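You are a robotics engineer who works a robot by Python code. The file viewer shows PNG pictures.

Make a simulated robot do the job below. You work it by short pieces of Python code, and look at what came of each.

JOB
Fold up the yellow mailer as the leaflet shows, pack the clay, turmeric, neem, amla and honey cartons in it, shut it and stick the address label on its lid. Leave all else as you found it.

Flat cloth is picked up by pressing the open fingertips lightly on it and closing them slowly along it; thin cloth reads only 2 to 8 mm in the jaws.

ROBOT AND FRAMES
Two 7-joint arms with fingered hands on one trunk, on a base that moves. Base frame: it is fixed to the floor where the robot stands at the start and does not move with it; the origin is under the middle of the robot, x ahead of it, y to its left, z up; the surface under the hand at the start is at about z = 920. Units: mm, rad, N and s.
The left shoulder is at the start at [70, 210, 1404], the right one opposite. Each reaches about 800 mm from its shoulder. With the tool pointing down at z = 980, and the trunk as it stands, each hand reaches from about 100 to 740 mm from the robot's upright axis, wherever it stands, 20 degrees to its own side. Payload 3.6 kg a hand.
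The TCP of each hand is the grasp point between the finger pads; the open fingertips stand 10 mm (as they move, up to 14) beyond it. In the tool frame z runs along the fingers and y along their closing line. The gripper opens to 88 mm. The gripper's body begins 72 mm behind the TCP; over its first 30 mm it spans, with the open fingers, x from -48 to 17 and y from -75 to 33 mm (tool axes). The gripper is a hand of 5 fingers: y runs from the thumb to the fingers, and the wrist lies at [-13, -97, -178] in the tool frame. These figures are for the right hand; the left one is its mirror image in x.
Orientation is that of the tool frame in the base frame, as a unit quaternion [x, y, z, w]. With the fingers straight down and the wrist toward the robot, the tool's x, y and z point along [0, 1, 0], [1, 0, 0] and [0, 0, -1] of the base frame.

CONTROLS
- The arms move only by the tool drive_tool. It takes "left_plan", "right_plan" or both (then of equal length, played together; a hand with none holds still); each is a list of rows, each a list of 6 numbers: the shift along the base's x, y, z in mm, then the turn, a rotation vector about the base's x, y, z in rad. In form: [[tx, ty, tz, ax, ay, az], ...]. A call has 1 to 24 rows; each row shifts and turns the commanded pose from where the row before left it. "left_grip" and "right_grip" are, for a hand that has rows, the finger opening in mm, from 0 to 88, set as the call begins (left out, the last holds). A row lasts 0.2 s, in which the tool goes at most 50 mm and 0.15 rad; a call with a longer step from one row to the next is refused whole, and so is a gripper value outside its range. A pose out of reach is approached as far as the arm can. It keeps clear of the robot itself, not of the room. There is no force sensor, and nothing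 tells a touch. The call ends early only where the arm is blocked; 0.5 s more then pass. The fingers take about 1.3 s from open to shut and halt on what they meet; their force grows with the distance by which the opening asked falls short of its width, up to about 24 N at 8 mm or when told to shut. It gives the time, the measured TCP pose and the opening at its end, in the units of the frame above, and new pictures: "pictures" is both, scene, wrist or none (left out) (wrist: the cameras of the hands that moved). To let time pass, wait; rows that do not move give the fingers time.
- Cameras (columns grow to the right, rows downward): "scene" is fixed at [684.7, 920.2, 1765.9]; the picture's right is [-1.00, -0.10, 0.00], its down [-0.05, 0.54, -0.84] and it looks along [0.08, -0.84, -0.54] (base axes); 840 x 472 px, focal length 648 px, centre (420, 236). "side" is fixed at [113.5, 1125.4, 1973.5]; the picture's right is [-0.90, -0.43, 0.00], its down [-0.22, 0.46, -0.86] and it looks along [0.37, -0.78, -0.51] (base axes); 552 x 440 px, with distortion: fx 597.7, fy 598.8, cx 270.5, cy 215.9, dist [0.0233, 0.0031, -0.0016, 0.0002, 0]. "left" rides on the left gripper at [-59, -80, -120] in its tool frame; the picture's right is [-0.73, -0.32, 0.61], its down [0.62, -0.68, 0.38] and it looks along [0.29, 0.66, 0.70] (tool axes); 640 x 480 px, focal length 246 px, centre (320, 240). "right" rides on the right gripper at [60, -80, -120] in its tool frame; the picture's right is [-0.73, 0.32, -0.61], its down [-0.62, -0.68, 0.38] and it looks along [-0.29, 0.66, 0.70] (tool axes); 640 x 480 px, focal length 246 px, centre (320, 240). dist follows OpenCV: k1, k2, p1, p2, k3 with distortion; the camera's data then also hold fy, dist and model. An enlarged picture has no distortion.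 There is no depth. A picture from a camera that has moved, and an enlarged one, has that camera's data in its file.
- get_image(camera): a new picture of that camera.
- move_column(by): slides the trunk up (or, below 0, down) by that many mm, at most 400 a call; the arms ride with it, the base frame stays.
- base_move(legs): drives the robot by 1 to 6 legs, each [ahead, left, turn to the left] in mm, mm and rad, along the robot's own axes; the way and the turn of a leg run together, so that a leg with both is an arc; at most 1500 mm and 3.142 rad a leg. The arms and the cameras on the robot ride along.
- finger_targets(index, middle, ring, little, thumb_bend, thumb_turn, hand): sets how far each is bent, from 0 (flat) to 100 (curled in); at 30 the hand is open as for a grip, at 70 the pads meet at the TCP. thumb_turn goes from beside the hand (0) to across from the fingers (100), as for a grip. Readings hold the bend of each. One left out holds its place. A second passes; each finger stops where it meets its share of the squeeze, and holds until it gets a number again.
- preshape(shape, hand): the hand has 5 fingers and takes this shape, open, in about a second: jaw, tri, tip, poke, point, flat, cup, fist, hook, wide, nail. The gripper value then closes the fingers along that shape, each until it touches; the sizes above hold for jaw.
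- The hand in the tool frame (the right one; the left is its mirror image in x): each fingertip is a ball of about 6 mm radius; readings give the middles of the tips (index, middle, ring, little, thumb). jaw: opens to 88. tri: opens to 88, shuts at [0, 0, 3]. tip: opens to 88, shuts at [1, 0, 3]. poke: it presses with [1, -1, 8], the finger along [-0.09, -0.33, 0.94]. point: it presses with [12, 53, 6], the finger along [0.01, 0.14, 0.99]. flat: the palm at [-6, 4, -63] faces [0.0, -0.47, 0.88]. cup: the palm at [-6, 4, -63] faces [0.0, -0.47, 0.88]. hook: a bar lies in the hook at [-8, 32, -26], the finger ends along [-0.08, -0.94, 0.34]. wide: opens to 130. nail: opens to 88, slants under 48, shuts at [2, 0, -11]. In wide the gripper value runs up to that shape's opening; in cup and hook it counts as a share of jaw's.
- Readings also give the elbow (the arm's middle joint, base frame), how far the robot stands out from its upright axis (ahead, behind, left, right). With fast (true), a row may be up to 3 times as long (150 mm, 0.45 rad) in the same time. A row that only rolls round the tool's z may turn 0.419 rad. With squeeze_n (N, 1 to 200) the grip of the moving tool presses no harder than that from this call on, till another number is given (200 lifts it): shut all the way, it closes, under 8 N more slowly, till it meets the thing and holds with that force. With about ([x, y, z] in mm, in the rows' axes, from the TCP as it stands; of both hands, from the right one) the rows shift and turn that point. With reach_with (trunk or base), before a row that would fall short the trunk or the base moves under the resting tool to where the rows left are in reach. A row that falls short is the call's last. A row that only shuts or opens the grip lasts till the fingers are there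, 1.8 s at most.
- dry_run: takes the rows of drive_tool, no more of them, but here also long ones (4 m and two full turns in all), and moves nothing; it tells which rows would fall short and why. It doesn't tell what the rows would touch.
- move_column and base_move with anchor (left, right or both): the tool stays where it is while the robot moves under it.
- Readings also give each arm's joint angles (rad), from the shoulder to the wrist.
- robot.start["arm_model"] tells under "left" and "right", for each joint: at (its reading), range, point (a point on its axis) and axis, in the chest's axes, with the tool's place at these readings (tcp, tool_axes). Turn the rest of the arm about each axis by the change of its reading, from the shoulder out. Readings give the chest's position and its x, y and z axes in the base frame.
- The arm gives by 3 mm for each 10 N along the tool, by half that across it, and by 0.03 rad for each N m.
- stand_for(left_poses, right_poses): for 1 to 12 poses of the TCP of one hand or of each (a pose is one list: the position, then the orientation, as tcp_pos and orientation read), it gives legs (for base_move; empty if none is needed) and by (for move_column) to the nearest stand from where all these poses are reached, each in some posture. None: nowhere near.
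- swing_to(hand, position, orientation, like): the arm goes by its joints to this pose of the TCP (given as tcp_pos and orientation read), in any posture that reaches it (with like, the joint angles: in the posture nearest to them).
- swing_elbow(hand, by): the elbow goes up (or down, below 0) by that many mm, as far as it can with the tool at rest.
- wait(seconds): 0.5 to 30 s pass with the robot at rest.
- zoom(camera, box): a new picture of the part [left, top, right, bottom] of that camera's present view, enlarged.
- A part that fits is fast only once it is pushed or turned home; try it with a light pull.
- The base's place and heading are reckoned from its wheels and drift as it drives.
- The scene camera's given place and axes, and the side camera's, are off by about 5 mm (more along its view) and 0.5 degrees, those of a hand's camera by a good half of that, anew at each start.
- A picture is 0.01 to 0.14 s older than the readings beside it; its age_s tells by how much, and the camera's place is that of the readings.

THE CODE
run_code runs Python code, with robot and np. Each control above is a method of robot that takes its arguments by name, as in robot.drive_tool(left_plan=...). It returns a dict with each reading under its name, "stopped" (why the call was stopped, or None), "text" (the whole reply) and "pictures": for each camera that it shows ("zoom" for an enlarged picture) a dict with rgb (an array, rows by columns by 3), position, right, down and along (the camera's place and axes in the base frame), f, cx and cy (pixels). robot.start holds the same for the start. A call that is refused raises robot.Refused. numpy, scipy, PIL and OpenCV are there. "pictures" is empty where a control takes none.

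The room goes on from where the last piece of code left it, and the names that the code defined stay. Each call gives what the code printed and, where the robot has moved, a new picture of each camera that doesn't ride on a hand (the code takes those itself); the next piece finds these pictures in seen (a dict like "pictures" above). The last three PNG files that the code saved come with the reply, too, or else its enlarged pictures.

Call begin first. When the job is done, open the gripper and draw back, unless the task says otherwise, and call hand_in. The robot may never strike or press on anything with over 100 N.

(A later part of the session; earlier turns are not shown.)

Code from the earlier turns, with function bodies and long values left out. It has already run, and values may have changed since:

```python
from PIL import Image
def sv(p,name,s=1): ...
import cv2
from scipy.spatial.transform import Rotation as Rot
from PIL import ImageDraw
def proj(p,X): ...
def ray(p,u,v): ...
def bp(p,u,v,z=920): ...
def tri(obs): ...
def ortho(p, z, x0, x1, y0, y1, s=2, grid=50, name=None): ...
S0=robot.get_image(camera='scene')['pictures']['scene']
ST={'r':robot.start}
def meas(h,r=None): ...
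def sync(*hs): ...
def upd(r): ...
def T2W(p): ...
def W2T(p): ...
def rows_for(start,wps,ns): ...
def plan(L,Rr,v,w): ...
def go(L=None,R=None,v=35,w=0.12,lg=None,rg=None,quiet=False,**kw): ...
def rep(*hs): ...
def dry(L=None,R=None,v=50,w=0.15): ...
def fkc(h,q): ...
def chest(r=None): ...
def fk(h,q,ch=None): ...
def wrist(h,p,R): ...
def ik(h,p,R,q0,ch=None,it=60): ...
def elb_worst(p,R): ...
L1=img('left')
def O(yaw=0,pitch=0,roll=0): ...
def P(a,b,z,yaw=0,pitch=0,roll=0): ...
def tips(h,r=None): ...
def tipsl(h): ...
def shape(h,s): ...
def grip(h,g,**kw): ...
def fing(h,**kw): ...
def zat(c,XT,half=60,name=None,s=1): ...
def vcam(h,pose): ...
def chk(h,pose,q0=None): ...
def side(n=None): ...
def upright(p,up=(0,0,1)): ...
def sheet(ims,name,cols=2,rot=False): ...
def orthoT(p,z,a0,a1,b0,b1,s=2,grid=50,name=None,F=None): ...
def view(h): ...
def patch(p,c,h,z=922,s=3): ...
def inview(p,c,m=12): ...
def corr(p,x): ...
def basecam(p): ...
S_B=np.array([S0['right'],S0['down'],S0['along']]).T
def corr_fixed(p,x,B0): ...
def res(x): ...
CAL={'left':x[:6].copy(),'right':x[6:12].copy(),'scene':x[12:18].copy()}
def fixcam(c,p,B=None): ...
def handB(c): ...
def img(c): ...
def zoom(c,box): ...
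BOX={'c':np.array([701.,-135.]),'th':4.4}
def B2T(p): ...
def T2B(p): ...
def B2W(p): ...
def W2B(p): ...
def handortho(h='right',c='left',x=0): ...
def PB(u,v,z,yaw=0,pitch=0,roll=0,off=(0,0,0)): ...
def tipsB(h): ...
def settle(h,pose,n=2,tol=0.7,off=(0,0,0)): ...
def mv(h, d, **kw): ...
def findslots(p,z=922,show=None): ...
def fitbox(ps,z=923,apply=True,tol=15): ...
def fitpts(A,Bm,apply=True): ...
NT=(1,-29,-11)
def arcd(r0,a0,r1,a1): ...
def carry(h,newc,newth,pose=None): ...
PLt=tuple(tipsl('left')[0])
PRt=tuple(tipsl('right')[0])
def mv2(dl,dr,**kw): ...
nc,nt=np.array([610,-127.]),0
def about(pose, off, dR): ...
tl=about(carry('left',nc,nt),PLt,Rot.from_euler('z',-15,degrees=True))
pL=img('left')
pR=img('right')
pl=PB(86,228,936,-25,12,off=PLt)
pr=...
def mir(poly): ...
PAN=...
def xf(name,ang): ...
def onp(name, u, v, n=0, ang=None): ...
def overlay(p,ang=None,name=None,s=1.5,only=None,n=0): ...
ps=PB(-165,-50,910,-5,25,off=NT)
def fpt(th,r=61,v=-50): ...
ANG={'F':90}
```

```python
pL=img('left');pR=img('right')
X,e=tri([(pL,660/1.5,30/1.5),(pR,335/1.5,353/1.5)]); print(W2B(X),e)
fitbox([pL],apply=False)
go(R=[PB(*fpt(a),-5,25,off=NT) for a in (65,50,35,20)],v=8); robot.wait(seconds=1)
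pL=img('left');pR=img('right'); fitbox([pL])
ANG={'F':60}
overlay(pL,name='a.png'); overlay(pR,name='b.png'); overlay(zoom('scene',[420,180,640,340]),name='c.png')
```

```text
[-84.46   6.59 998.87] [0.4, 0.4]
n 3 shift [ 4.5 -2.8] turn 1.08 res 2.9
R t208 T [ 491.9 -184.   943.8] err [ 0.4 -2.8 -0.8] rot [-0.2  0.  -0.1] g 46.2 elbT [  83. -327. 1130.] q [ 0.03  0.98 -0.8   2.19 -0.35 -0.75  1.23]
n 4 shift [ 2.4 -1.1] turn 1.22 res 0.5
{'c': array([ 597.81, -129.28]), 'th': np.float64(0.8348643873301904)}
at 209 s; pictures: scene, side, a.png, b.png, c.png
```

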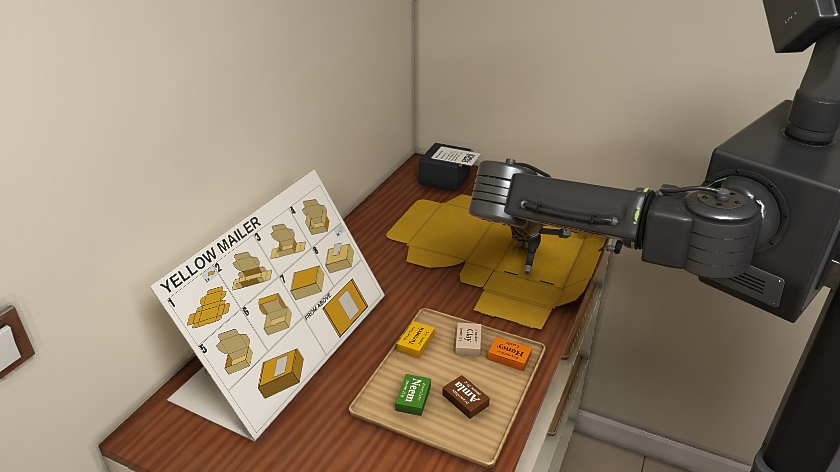

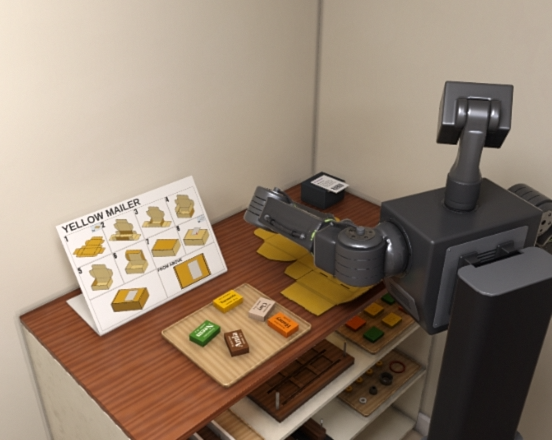

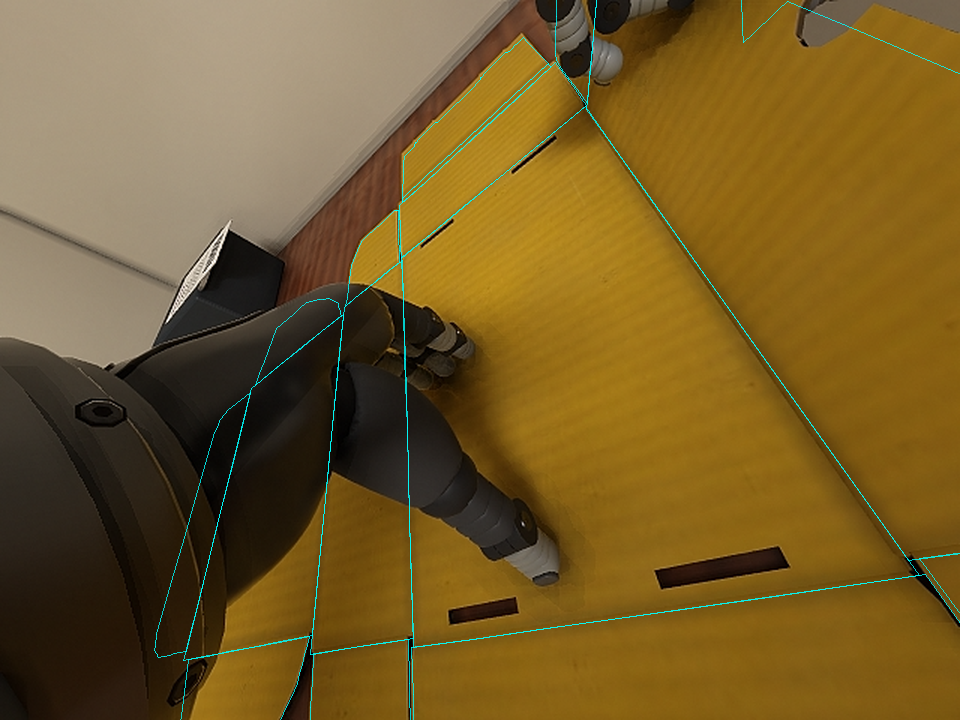

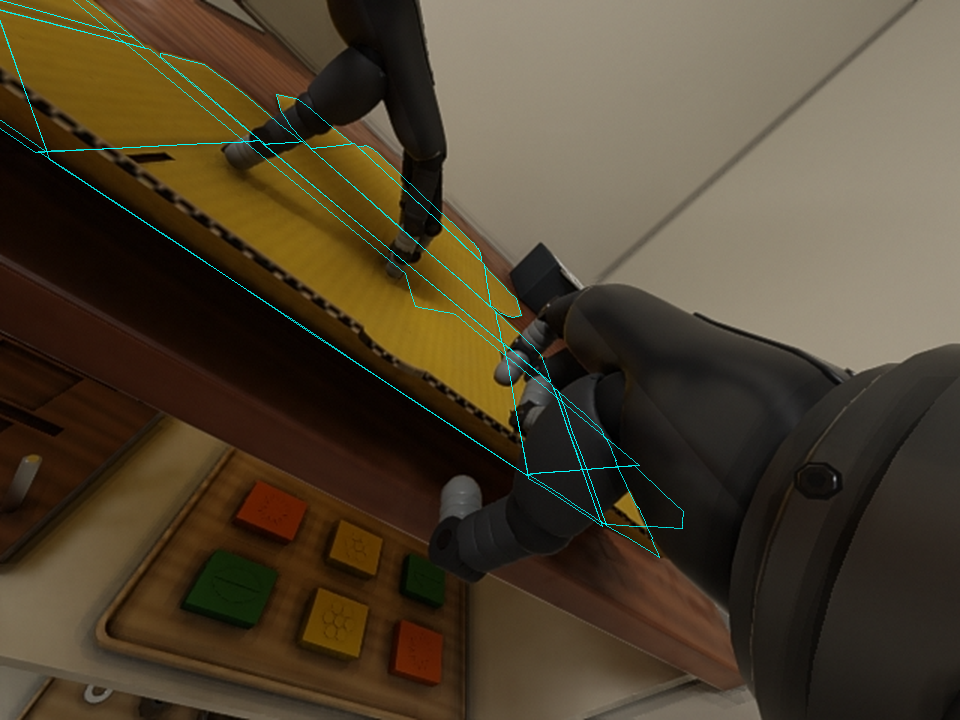

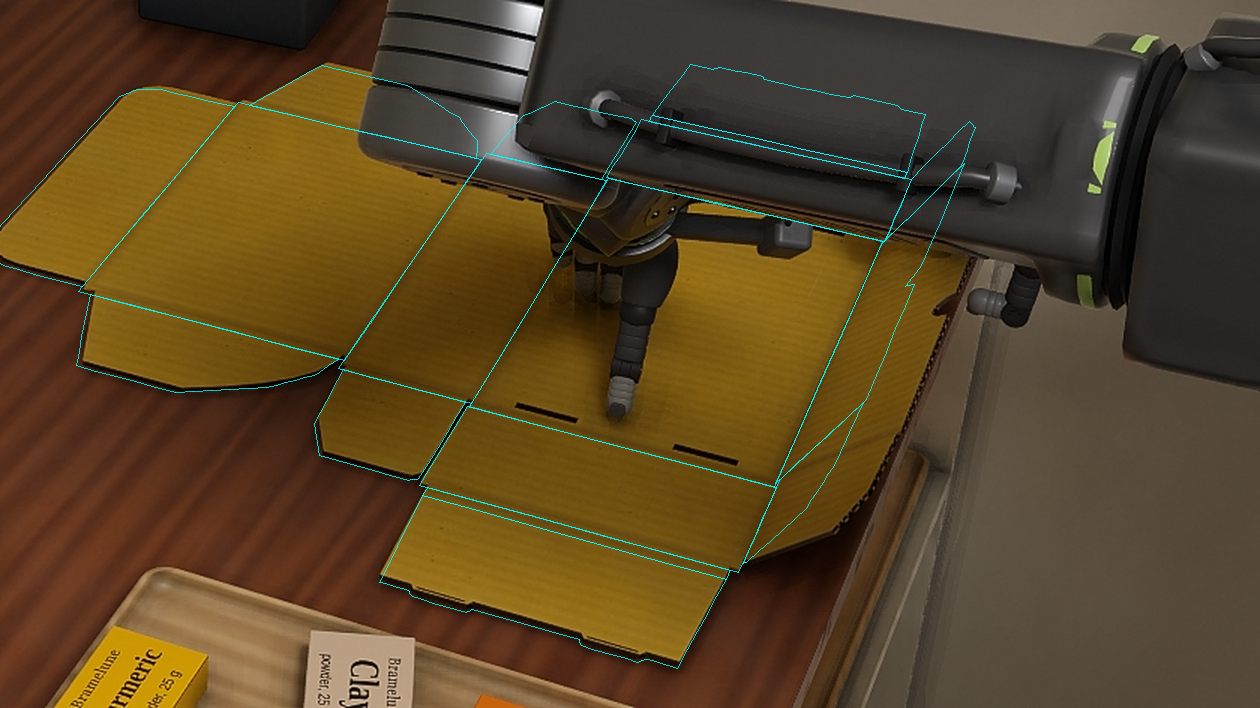

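```python
def fit_angle(name,pts,obs,ang=None,rng=(-20,200)):
    ang=dict(ANG if ang is None else ang); best=None
    for a in np.arange(*rng,0.5):
        ang[name]=a; e=sum(np.linalg.norm(np.cross(B2W(onp(name,*pt,ang=ang))-ray(p,u,v)[0],ray(p,u,v)[1]))**2 for pt,(p,u,v) in zip(pts,obs))
        if best is None or e<best[1]: best=(a,e)
    return best[0],round(float(np.sqrt(best[1]/len(pts))),1)
print(fit_angle('F',[(-147,10),(-147,10)],[(pL,877/1.5,5/1.5),(pR,360/1.5,330/1.5)]))
mv('left',[0,0,-3],v=3); print(tipsB('left')[:,2])
go(R=[PB(*fpt(a,r_),-5,pt,off=NT) for a,r_,pt in ((35,63,25),(50,63,25),(65,62,25),(80,61,25),(95,60,22),(110,59,18),(125,59,14),(138,59,12))],v=8); print(tipsB('right')[4])
robot.wait(seconds=2)
pL=img('left');pR=img('right'); ANG={'F':146}
I=[overlay(pL,s=1),overlay(pR,s=1)]
go(R=[PB(*fpt(a,r_),-5,pt,off=NT) for a,r_,pt in ((120,60,15),(100,62,18),(80,62,22),(60,64,25))],v=8); robot.wait(seconds=2)
pL=img('left');pR=img('right'); fitbox([pL]); ANG={'F':90}
I+=[overlay(pL,s=1),overlay(pR,s=1)]; sheet(I,'a.png'); overlay(zoom('scene',[420,180,640,340]),name='c.png')
```

```text
(np.float64(41.0), 0.9)
L t210 T [616.5 -79.3 932.1] err [ 3.8 -0.7  7.1] rot [-1.3 -0.7  0.2] g 83.7 elbT [ 585.  259. 1278.] q [ 1.48  0.27 -2.14  1.5   1.   -0.39  0.73]
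[929.95 929.36 932.44 948.3  930.91]
R t215 T [ 591.8 -183.9  961.3] err [-4.1 -0.9  5.1] rot [-0.3  0.3  0.2] g 46.8 elbT [ 205. -320. 1123.] q [ 0.55  0.77 -0.95  1.91  0.3  -0.95  0.81]
[-39.1  -52.07 965.73]
R t220 T [ 520.7 -185.6  979.8] err [ 0.4 -1.5  0.6] rot [-0.  -0.1 -0.1] g 45.3 elbT [ 109. -340. 1137.] q [ 0.19  0.99 -0.82  2.22 -0.16 -0.79  1.13]
n 2 shift [ 2.5 -1.5] turn 0.25 res 0.7
{'c': array([ 600.36, -130.78]), 'th': np.float64(1.0871799435351612)}
at 222 s; pictures: scene, side, a.png, c.png
```

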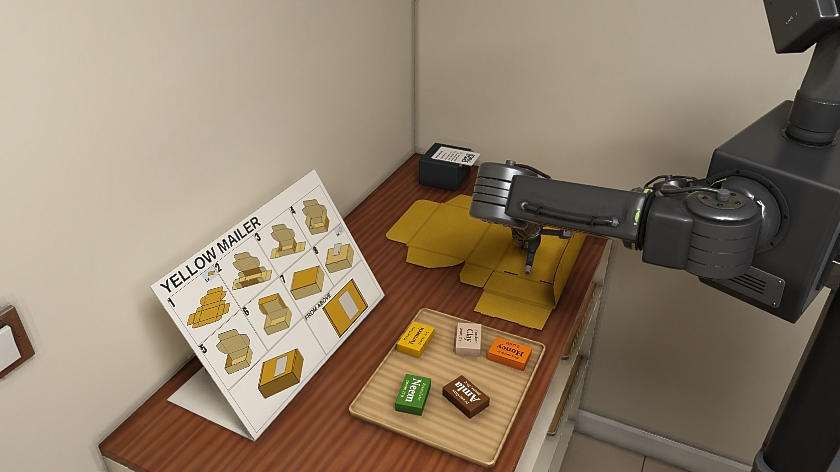

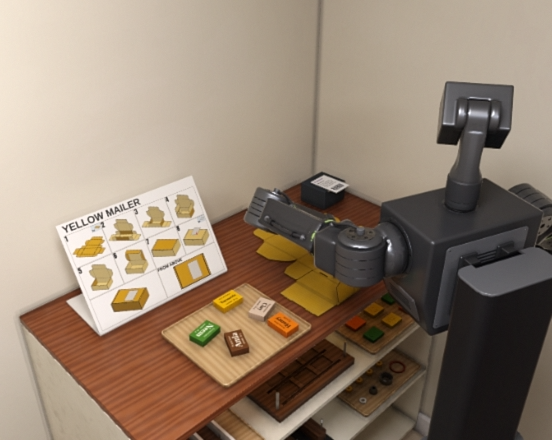

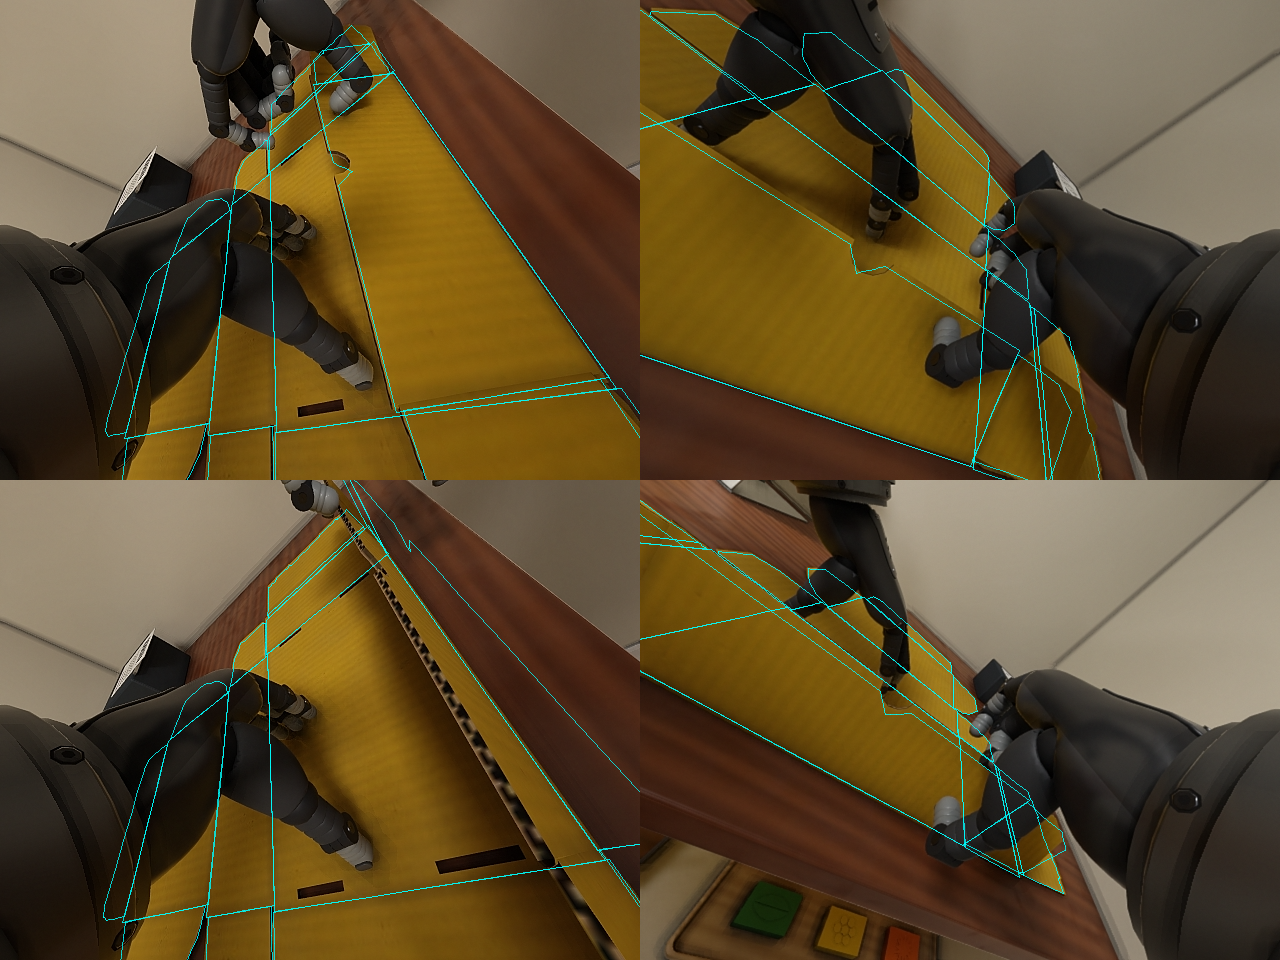

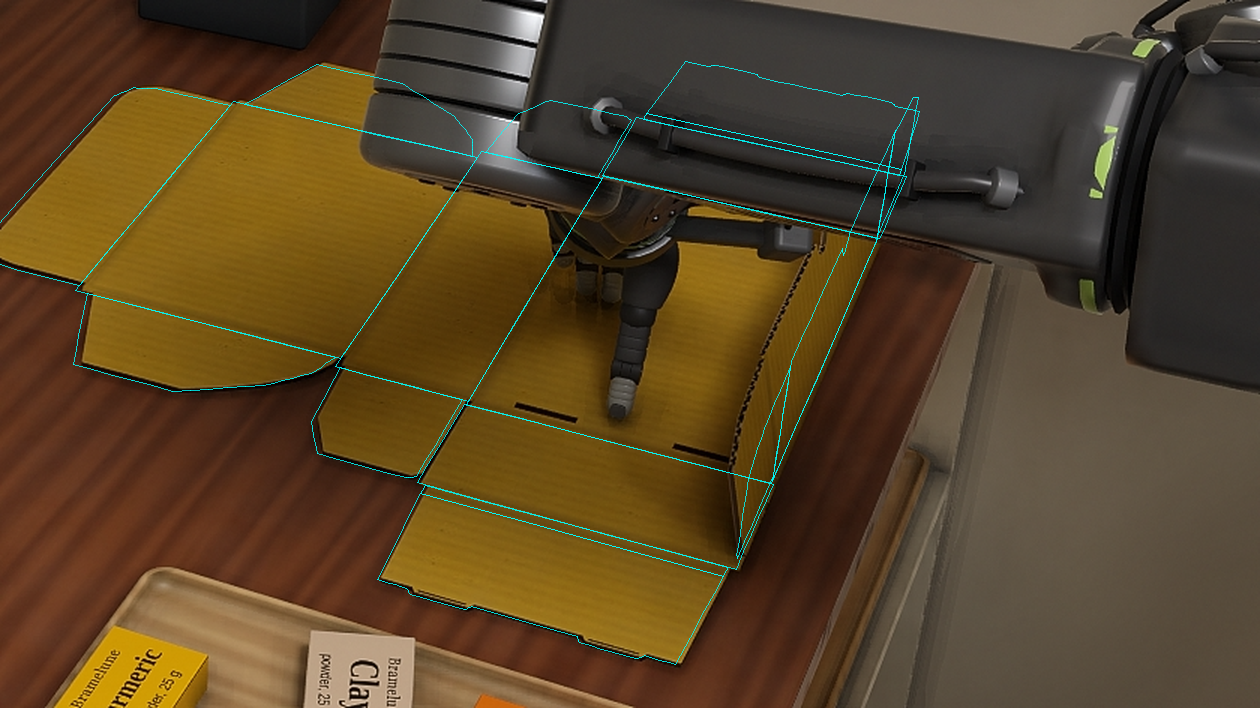

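```python
zc=zoom('scene',[420,180,640,340])
print(fit_angle('F',[(-129,187),(-147,10)],[(zc,732/1.5,470/1.5),(pR,885-640,690-480)]))
S0c=corr_fixed(S0,CAL['scene'],S_B); L1c=corr(L1,CAL['left'])
X,e=tri([(S0c,316,171),(L1c,297/1.5,141/1.5)]); print('leaflet top right',W2T(X),e)
print('leaflet bottom right',W2T(bp(S0c,385,295,921)),'bottom left',W2T(bp(S0c,254,441,921)))
pL=img('left')
for nm,uv in (('tray',[(424,309),(544,345),(492,467),(350,410)]),): print(nm,[W2T(bp(S0c,*x,935)).round(0).tolist() for x in uv])
zp=zoom('scene',[400,125,500,200]); 
for nm,uv in (('printer foot',[(338,556),(690,625),(823,452)]),): print(nm,[W2T(bp(zp,x/1.5,y/1.5,920)).round(0).tolist() for x,y in uv])
for zz in (990,1000,1010): print(zz,[W2T(bp(zp,x/1.5,y/1.5,zz)).round(0).tolist() for x,y in [(338,333),(698,402),(453,312),(548,204),(919,270),(835,383)]])
mv('left',[0,0,90]); 
r=upd(robot.wait(seconds=5)); zc=zoom('scene',[420,180,640,340]); ANG={'F':103}; overlay(zc,name='a.png')
```

```text
(np.float64(97.5), 2.5)
leaflet top right [ 994.06  167.97 1184.35] [2.0, 2.0]
leaflet bottom right [851.42 165.09 921.  ] bottom left [865.27 588.95 921.  ]
tray [[751.0, 186.0, 935.0], [504.0, 184.0, 935.0], [499.0, 481.0, 935.0], [752.0, 477.0, 935.0]]
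printer foot [[995.0, -304.0, 920.0], [888.0, -311.0, 920.0], [893.0, -425.0, 920.0]]
990 [[997.0, -307.0, 990.0], [889.0, -312.0, 990.0], [973.0, -333.0, 990.0], [977.0, -410.0, 990.0], [863.0, -416.0, 990.0], [859.0, -339.0, 990.0]]
1000 [[988.0, -289.0, 1000.0], [882.0, -294.0, 1000.0], [965.0, -315.0, 1000.0], [969.0, -390.0, 1000.0], [856.0, -397.0, 1000.0], [852.0, -321.0, 1000.0]]
1010 [[980.0, -271.0, 1010.0], [875.0, -276.0, 1010.0], [957.0, -296.0, 1010.0], [961.0, -371.0, 1010.0], [850.0, -377.0, 1010.0], [845.0, -302.0, 1010.0]]
L t223 T [ 613.1  -77.8 1014.5] err [ 0.4  0.9 -0.5] rot [ 0.1  0.1 -0.1] g 83.8 elbT [ 588.  273. 1338.] q [ 1.69  0.31 -2.14  1.66  1.22 -0.47  0.65]
at 228 s; pictures: scene, side, a.png
```

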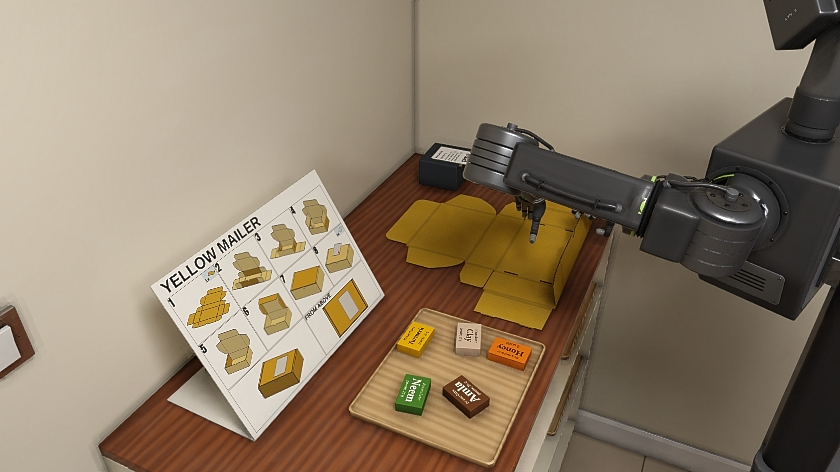

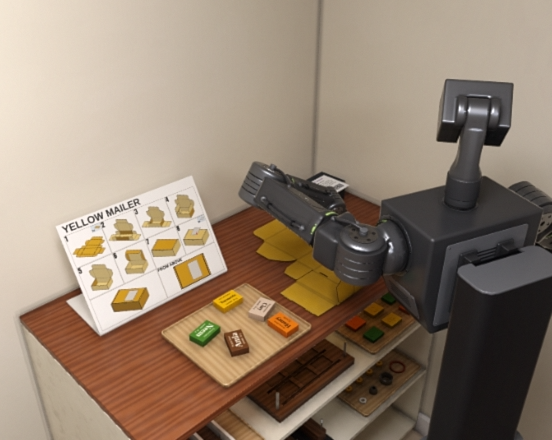

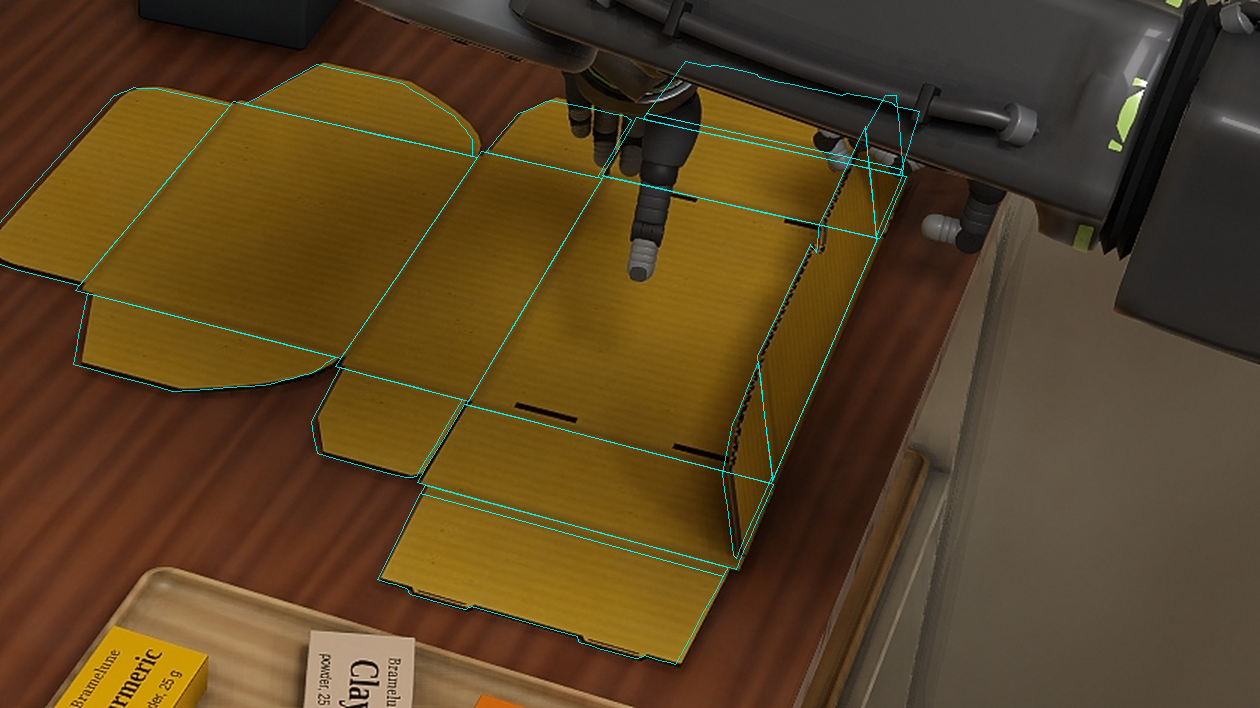

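```python
ANG={'F':101}
MCP=np.array([[11,27,-66],[-8,28,-68],[-24,20,-68],[-39,10,-68],[4,-22,-80.]])
def chain(b,t,Ls,side):
    d=t-b; D=np.linalg.norm(d); e=d/D; n=side-e*(side@e); n/=np.linalg.norm(n)
    best=None
    for be in np.radians(np.arange(0,110,2)):
        a=np.array([0,be,1.75*be]); pts=np.cumsum(np.c_[np.cos(a),np.sin(a)]*np.array(Ls)[:,None],0)
        if best is None or abs(np.linalg.norm(pts[-1])-D)<best[0]: best=(abs(np.linalg.norm(pts[-1])-D),pts)
    pts=best[1]; a=-np.arctan2(pts[-1,1],pts[-1,0]); pts=pts@np.array([[np.cos(a),np.sin(a)],[-np.sin(a),np.cos(a)]])*D/np.linalg.norm(pts[-1])
    return [b]+[b+e*x-n*y for x,y in pts]
def spheres(h,pose,tl=None):
    tl=np.array(tipsl(h) if tl is None else tl,float); tl=tl*[(-1 if h=='left' else 1),1,1]; S=[]
    for i,nm in enumerate(['idx','mid','ring','lit','thumb']):
        d=tl[i]-MCP[i]
        side=np.cross([-1.,0,0],d) if i<4 else np.cross([1.,0,0],d)
        c=chain(MCP[i],tl[i],(37,23,17) if i<3 else ((30,18,15) if i==3 else (38,28,20)),side)
        rs=(8,7,6.5,6) if i<4 else (13,10,8,6.5)
        for k in range(3):
            for s in (0,.33,.66): S.append((c[k]+(c[k+1]-c[k])*s,rs[k]+(rs[k+1]-rs[k])*s,nm+str(k)))
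        S.append((c[3],rs[3],nm+'T'))
    for x in (4,-12,-34):
        for s in (0,.25,.5,.75,1): S.append((np.array([x*(1-.3*s),(16 if x>-30 else 4)*(1-s)-42*s,-73*(1-s)-98*s]),11+6*s,'palm'))
    for a in np.radians(np.arange(0,360,45)):
        S.append((np.array([-13,-56,-123.])+24*(np.cos(a)*np.array([1,0,0])+np.sin(a)*np.array([0,.8,-.6])),13,'flange'))
    S+=[(np.array([-13,-75,-149.]),35,'wr7'),(np.array([-13,-97,-178.]),60,'wr6'),(np.array([64,-86,-127.]),20,'cam'),(np.array([38,-72,-130.]),10,'cam')]
    C=np.array([s[0] for s in S])*[(-1 if h=='left' else 1),1,1]
    return pose[0]+pose[1].apply(C),np.array([s[1] for s in S]),[s[2] for s in S]
def dpoly(poly,Q):
    poly=np.array(poly,np.float32); d2=np.array([max(0,-cv2.pointPolygonTest(poly,(float(q[0]),float(q[1])),True)) for q in Q]); return np.hypot(d2,Q[:,2]-921.5)-1.5
def dbox(Q,lo,hi): return np.linalg.norm(np.maximum(0,np.maximum(np.array(lo)-Q,Q-np.array(hi))),axis=1)
def clear(h,pose,ang=None,tl=None,lim=12,pre=None,skip=(),other=None):
    C,r,nm=spheres(h,pose,tl); Bq=W2B(C); Tq=W2T(C); out={}
    if pre is not None: Bq=pre(Bq)
    for k in PAN:
        R,t=xf(k,ANG if ang is None else ang); out[k]=dpoly(PAN[k][3],(Bq-t)@R)-r
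    out['table']=dbox(Tq,[474,-490,0],[1100,700,920])-r
    out['tray']=dbox(Tq,[498,184,920],[752,482,957])-r
    out['printer']=np.minimum(dbox(Tq,[886,-426,920],[998,-303,991]),dbox(Tq,[856,-418,989],[980,-332,993]))-r
    s=np.clip(((Tq[:,0]-851)*.476+(Tq[:,2]-921)*.879),0,300); out['leaflet']=np.linalg.norm(Tq-np.c_[851+s*.476,np.clip(Tq[:,1],165,590),921+s*.879],axis=1)-r
    out['wall']=Tq[:,1]+490-r
    if other is not None:
        C2,r2,n2=spheres('left' if h=='right' else 'right',*other); out['other']=(np.linalg.norm(C[:,None]-C2[None],axis=2)-r2[None]).min(1)-r
    return ' '.join('%s:%s%.0f'%(k,nm[d.argmin()]+'=',d.min()) for k,d in out.items() if d.min()<lim and k not in skip)
TIPS={'flat':[[10,79,-18],[-8.5,87,-13],[-27,78,-15],[-47,57,-24],[37,46,-39]],
 'jaw':[[5,49,2],[-9,50,3],[-23,50,0],[-36,48,-16],[0,-50,1]],'jaw0':[[5,6,3],[-9,6,3],[-23,6,0],[-36,8,-10],[0,-7,3]],
 'point':[[12,53,1],[-7.7,-6.7,-42.5],[-21,-8,-48],[-32,-8,-50],[15,27,-22]],'poke':[[2,2.5,2.2],[-8.4,-3.4,-37],[-21.6,-6.4,-43],[-32,-6.6,-47],[12,2,-31]],
 'nail':[[.5,29,-10.6],[-7,-2.6,-40],[-21.5,-6,-47],[-30,-7,-52],[1,-29,-11]],'wide':[[5,70,-12],[-9,67,-8],[-25,67,-12],[-41,60,-26],[0,-67,-9]]}
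def TL(h,s):
    t=np.array(TIPS[s],float) if isinstance(s,str) else np.array(TIPS['jaw0'])+(np.array(TIPS['jaw'])-np.array(TIPS['jaw0']))*s/88
    return t*[(-1 if h=='left' else 1),1,1]
def tilt(deg,lift=0):
    Rr=Rot.from_euler('y',-deg,degrees=True); c=np.array([-77,0,921.5])
    return lambda Q: Rr.inv().apply(Q-c-[0,0,lift])+c
THF=(-37,46,-39)
for pit in (15,22):
  for v in (215,160,100):
    ps=PB(175,v,952,-88,pit,off=THF); print(pit,v,clear('left',ps,tl=TL('left','flat'),pre=tilt(20),lim=25),'|',chk('left',ps))
def kpt(th,r,v): return (77+r*np.cos(np.radians(th)),v,921.5+r*np.sin(np.radians(th)))
for th in (30,60,90,110,128):
    ps=PB(*kpt(th,88,98),-88,18,off=THF); print(th,clear('left',ps,ang={'F':101,'K':th+6},tl=TL('left','flat'),lim=15),'|',chk('left',ps))
```

```text
15 215 table:ringT=11 | e0.1 q[ 1.04  0.47 -1.39  0.49  2.44 -0.99 -1.71] elb[ 557.  328. 1179.] wr[ 811.  264. 1049.]
15 160 table:ringT=11 | e1.0 q[ 1.09  0.24 -1.45  0.19  2.52 -1.03 -1.76] elb[ 555.  257. 1182.] wr[ 811.  209. 1050.]
15 100 wL:flange=24 table:ringT=11 | e14.6 q[ 1.02  0.2  -1.01  0.37  1.97 -0.92 -1.56] elb[ 549.  250. 1173.] wr[ 798.  152. 1055.]
22 215 table:ringT=16 tray:cam=7 leaflet:palm=25 | e2.5 q[ 1.    0.32 -1.1   0.18  2.35 -1.16 -1.9 ] elb[ 553.  288. 1171.] wr[ 808.  274. 1029.]
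22 160 table:ringT=16 tray:cam=7 leaflet:wr6=25 | e13.9 q[ 0.93  0.33 -0.95  0.44  2.13 -1.01 -1.72] elb[ 545.  295. 1157.] wr[ 798.  219. 1031.]
22 100 table:ringT=16 leaflet:wr6=24 | e19.5 q[ 0.99  0.18 -0.98  0.31  2.13 -0.94 -1.72] elb[ 545.  248. 1167.] wr[ 792.  162. 1036.]
30 K:thumbT=11 lid:idx0=1 wL:palm=-7 | e0.1 q[ 0.96  0.24 -0.94  0.49  1.93 -0.93 -1.52] elb[ 545.  266. 1161.] wr[ 791.  151. 1053.]
60 K:thumbT=11 lid:thumbT=1 wL:thumb2=3 | e0.0 q[ 1.08  0.51 -1.46  1.   -0.88  0.64  1.84] elb[ 561.  339. 1190.] wr[ 759.  151. 1086.]
90 K:thumbT=11 lid:thumbT=1 wL:thumb2=4 | e0.1 q[ 1.54  0.49 -2.33  1.31  0.47  0.36  1.04] elb[ 590.  330. 1291.] wr[ 715.  150. 1097.]
110 K:thumbT=11 lid:thumbT=1 wL:thumb2=4 | e0.0 q[ 1.5   0.55 -2.25  1.44  0.4   0.24  1.03] elb[ 587.  349. 1283.] wr[ 685.  149. 1092.]
128 K:thumbT=11 lid:thumbT=1 eKL:thumb2=15 wL:thumb2=4 | e0.2 q[ 1.54  0.51 -2.38  1.51  1.01  0.24  0.48] elb[ 590.  337. 1292.] wr[ 661.  149. 1079.]
at 228 s; pictures: none, as the robot has not moved
```

```python
go(R=PB(-125,-50,1075,-5,20,off=NT),L=PB(60,170,1085,-70,10))
r=upd(robot.move_column(by=-65)); sync(); rep()
shape('left','flat'); shape('right','jaw'); grip('right',45)
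ps=PB(168,225,1000,-86,15,off=THF); print(clear('left',ps,lim=25),chk('left',ps)); dry(L=ps)
go(L=ps)
pr=PB(-72,-18,1015,0,0); go(R=pr)
pr=PB(-72,-18,950,0,0); print(clear('right',pr,lim=25)); go(R=pr,v=20); settle('right',pr)
overlay(img('right'),name='a.png'); overlay(img('left'),name='b.png')
```

```text
L t230 T [ 657.5   41.  1083.6] err [ 0.4  0.6 -1.4] rot [ 0.3  0.3 -0.2] g 83.8 elbT [ 564.  424. 1361.] q [ 1.85  0.81 -2.16  1.99  1.09 -0.39  0.65]
R t230 T [ 508.  -187.5 1075.7] err [ 0.7 -1.2  1.1] rot [-0.1 -0.1 -0.3] g 45.3 elbT [ 125. -369. 1187.] q [ 0.4   1.12 -0.76  2.45  0.28 -1.05  1.  ]
L t232 T [ 657.    39.8 1019.5] err [0. 0. 0.] rot [0. 0. 0.] g 83.8 elbT [ 564.  423. 1298.] q [ 1.86  0.82 -2.16  1.99  1.11 -0.39  0.64]
R t232 T [ 507.3 -187.5 1010.9] err [0. 0. 0.] rot [0. 0. 0.] g 45.3 elbT [ 124. -372. 1126.] q [ 0.43  1.13 -0.78  2.46  0.29 -1.06  1.01]
 e0.0 q[ 1.48  0.79 -1.95  1.13  2.76 -0.73 -1.49] elb[ 571.  416. 1216.] wr[ 798.  275. 1097.]
every row is in reach
left fingertips at the last pose, as now bent (base frame): [[768.0, -213.0, 992.0], [784.0, -227.0, 990.0], [803.0, -224.0, 992.0], [827.0, -209.0, 996.0], [754.0, -172.0, 1001.0]]
L t237 T [800.1 134.  950.4] err [ 2.2 -0.8 -0. ] rot [-0.1  0.1  0.5] g 80.5 elbT [ 559.  424. 1183.] q [ 1.26  0.82 -1.56  1.13  2.39 -0.8  -1.31]
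R t239 T [ 529.1 -151.5 1013.4] err [ 0.4 -1.3 -1.6] rot [ 0.1 -0.1  0.1] g 45.0 elbT [ 221. -363. 1126.] q [ 0.86  0.91 -0.98  2.28  0.77 -1.38  0.82]
base:idxT=16 F:lit0=8 table:idxT=19
R t240 T [ 529.7 -151.4  949.8] err [ 1.  -1.3 -0.2] rot [-0.1 -0.1  0.1] g 45.0 elbT [ 212. -362. 1120.] q [ 0.85  0.94 -1.18  2.21  0.62 -1.2   0.89]
at 241 s; pictures: scene, side, a.png, b.png
```

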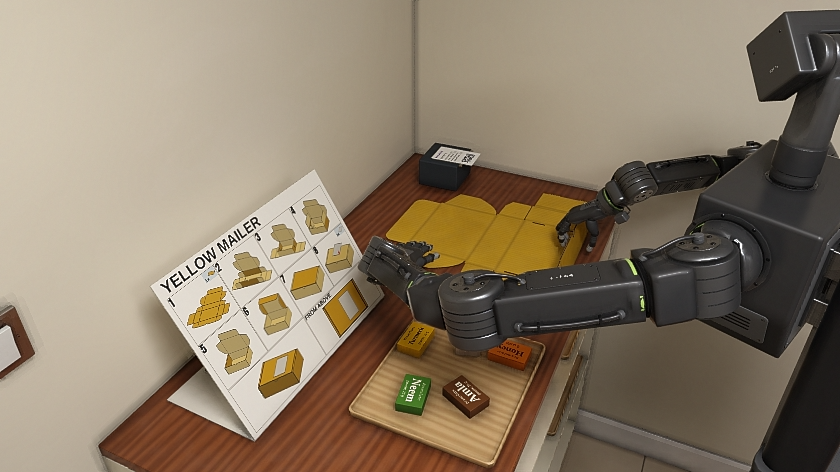

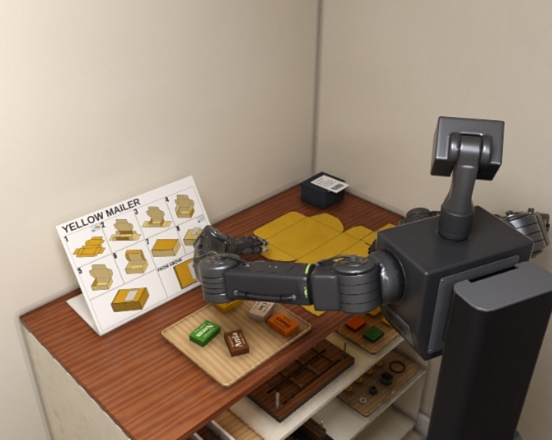

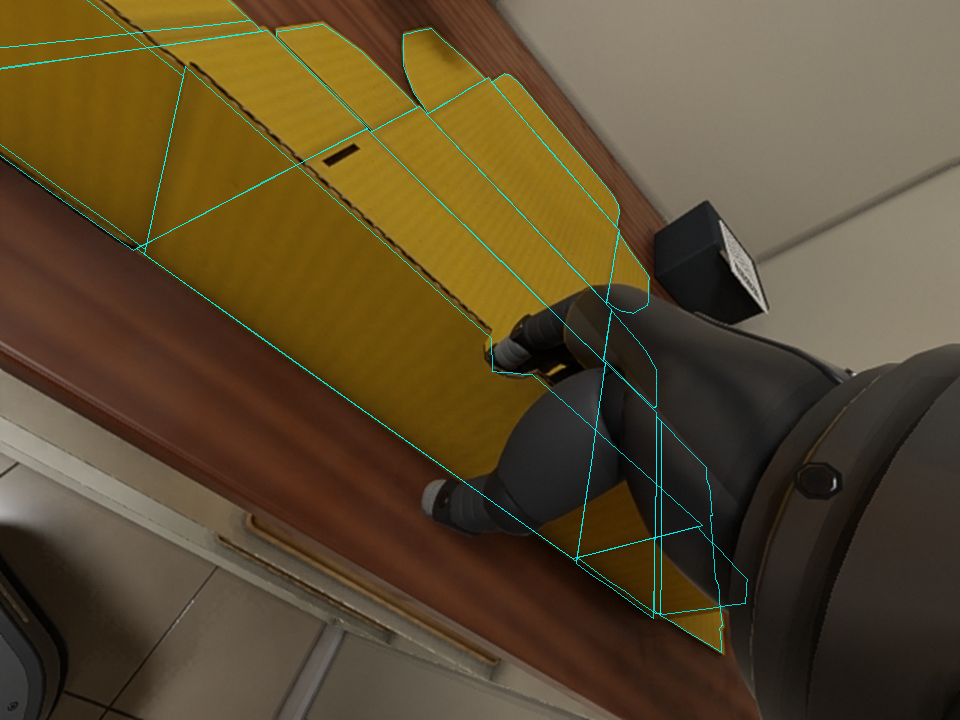

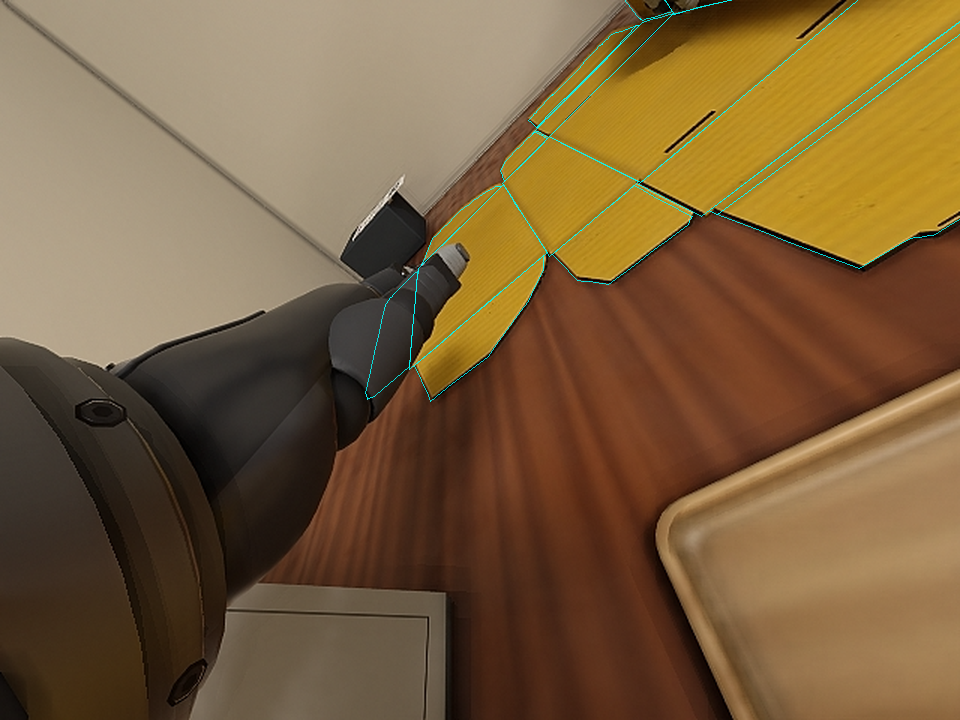

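```python
ps=PB(168,232,955,-86,15,off=THF); print(clear('left',ps,lim=25)); go(L=ps)
grip('right',0,squeeze_n=20); robot.wait(seconds=0.5); print(upd(robot.wait(seconds=0.5))['right_grip_width'],tipsB('right'))
I=[]
for pit,dz in ((15,1),(30,2),(42,3)):
    go(R=PB(-72-pit*.25,-18,950+dz,0,pit),w=0.06); print(ST['r']['right_grip_width'])
    I.append(overlay(img('left'),s=1,only=['base','F']))
I.append(overlay(img('right'),s=1,only=['base','F']))
sheet(I,'a.png')
```

```text
wL:midT=24 table:midT=20
L t243 T [798.6 141.4 905.3] err [ 0.9 -0.5 -0.1] rot [-0.1  0.1  0.5] g 80.5 elbT [ 557.  416. 1158.] q [ 1.17  0.78 -1.53  1.03  2.43 -0.8  -1.44]
0.2 [[-71.59 -14.46 946.71]
 [-72.05 -26.46 946.29]
 [-73.1  -40.97 949.46]
 [-71.77 -53.29 959.84]
 [-82.18 -17.7  947.39]]
R t247 T [ 524.8 -150.5  950.2] err [-0.1 -0.3 -0.8] rot [-0.1 -0.   0.1] g 0.2 elbT [ 171. -364. 1113.] q [ 0.66  1.02 -1.16  2.31  0.23 -1.    1.05]
0.2
R t249 T [ 521.6 -151.2  950.2] err [ 0.4 -0.9 -1.8] rot [-0.1  0.3  0.1] g 0.2 elbT [ 135. -359. 1103.] q [ 0.45  1.08 -1.12  2.32 -0.26 -0.82  1.31]
0.2
R t250 T [ 517.6 -150.5  951.7] err [-0.6 -0.2 -1.3] rot [-0.3  0.3  0.1] g 0.2 elbT [ 106. -348. 1087.] q [ 0.24  1.06 -1.02  2.28 -0.73 -0.73  1.57]
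0.2
at 250 s; pictures: scene, side, a.png
```

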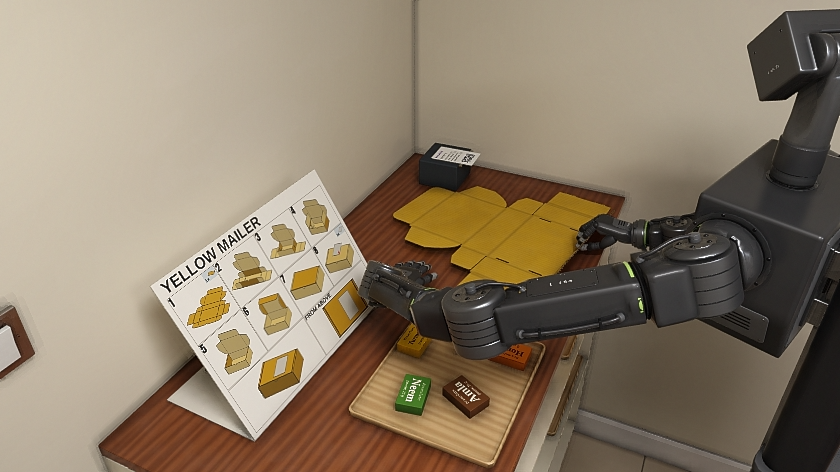

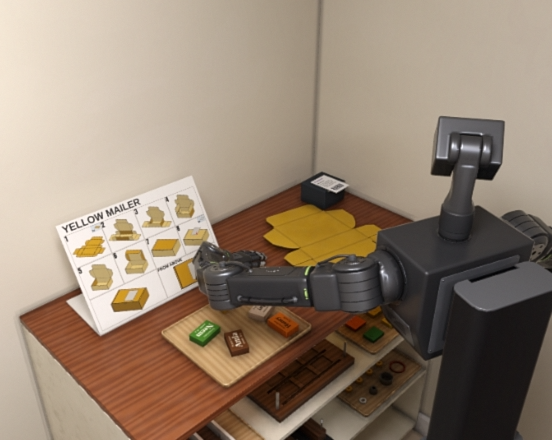

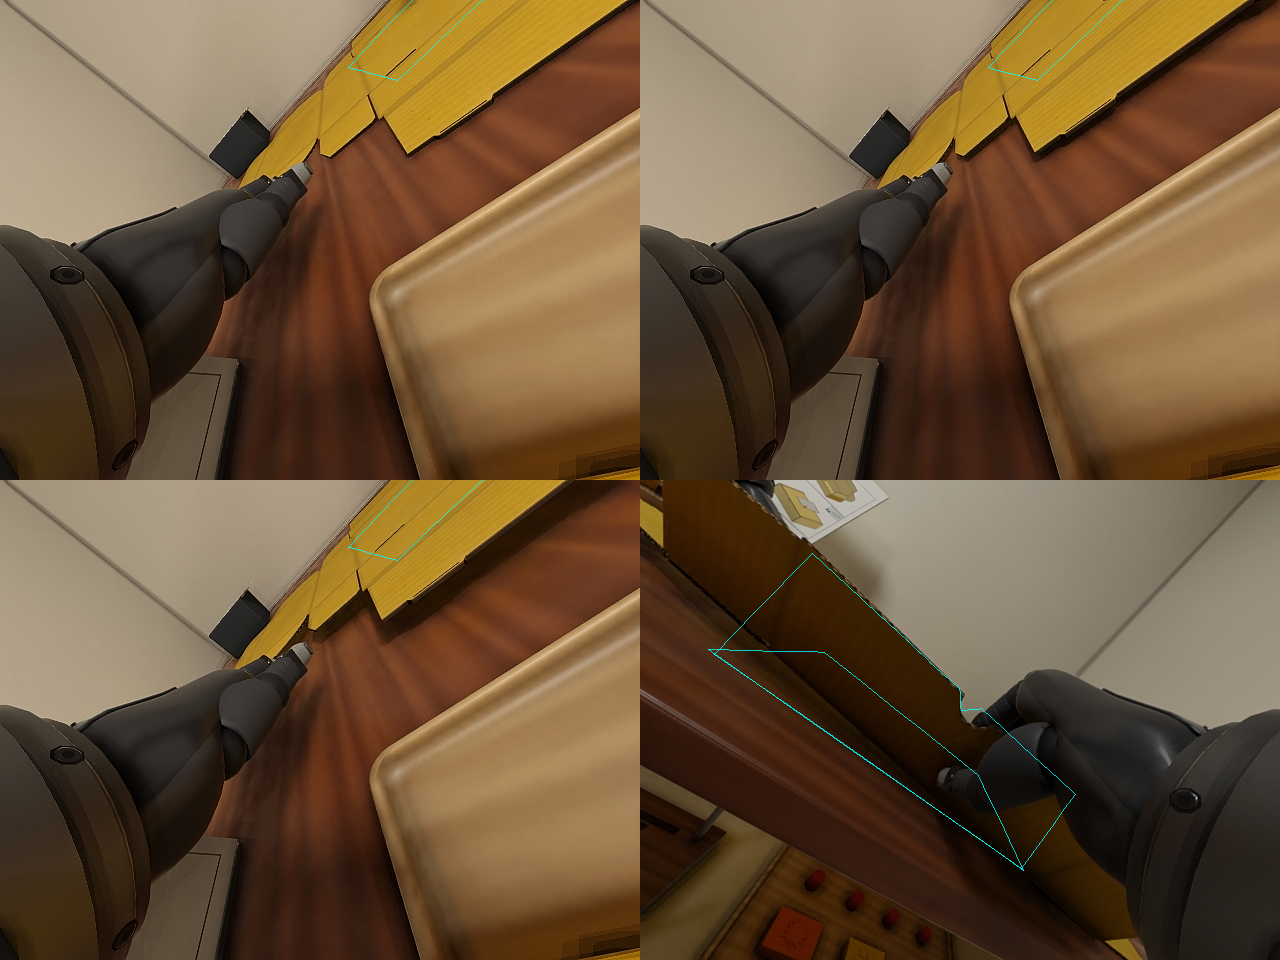

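```python
zc=zoom('scene',[380,170,640,310]); sv(zc,'a.png',1.5)
zl=zoom('left',[200,20,440,200]); sv(zl,'b.png',1.5)
zs_=zoom('side',[240,190,400,300]); sv(zs_,'c.png',1.5)
```

```text
at 250 s; pictures: a.png, b.png, c.png
```

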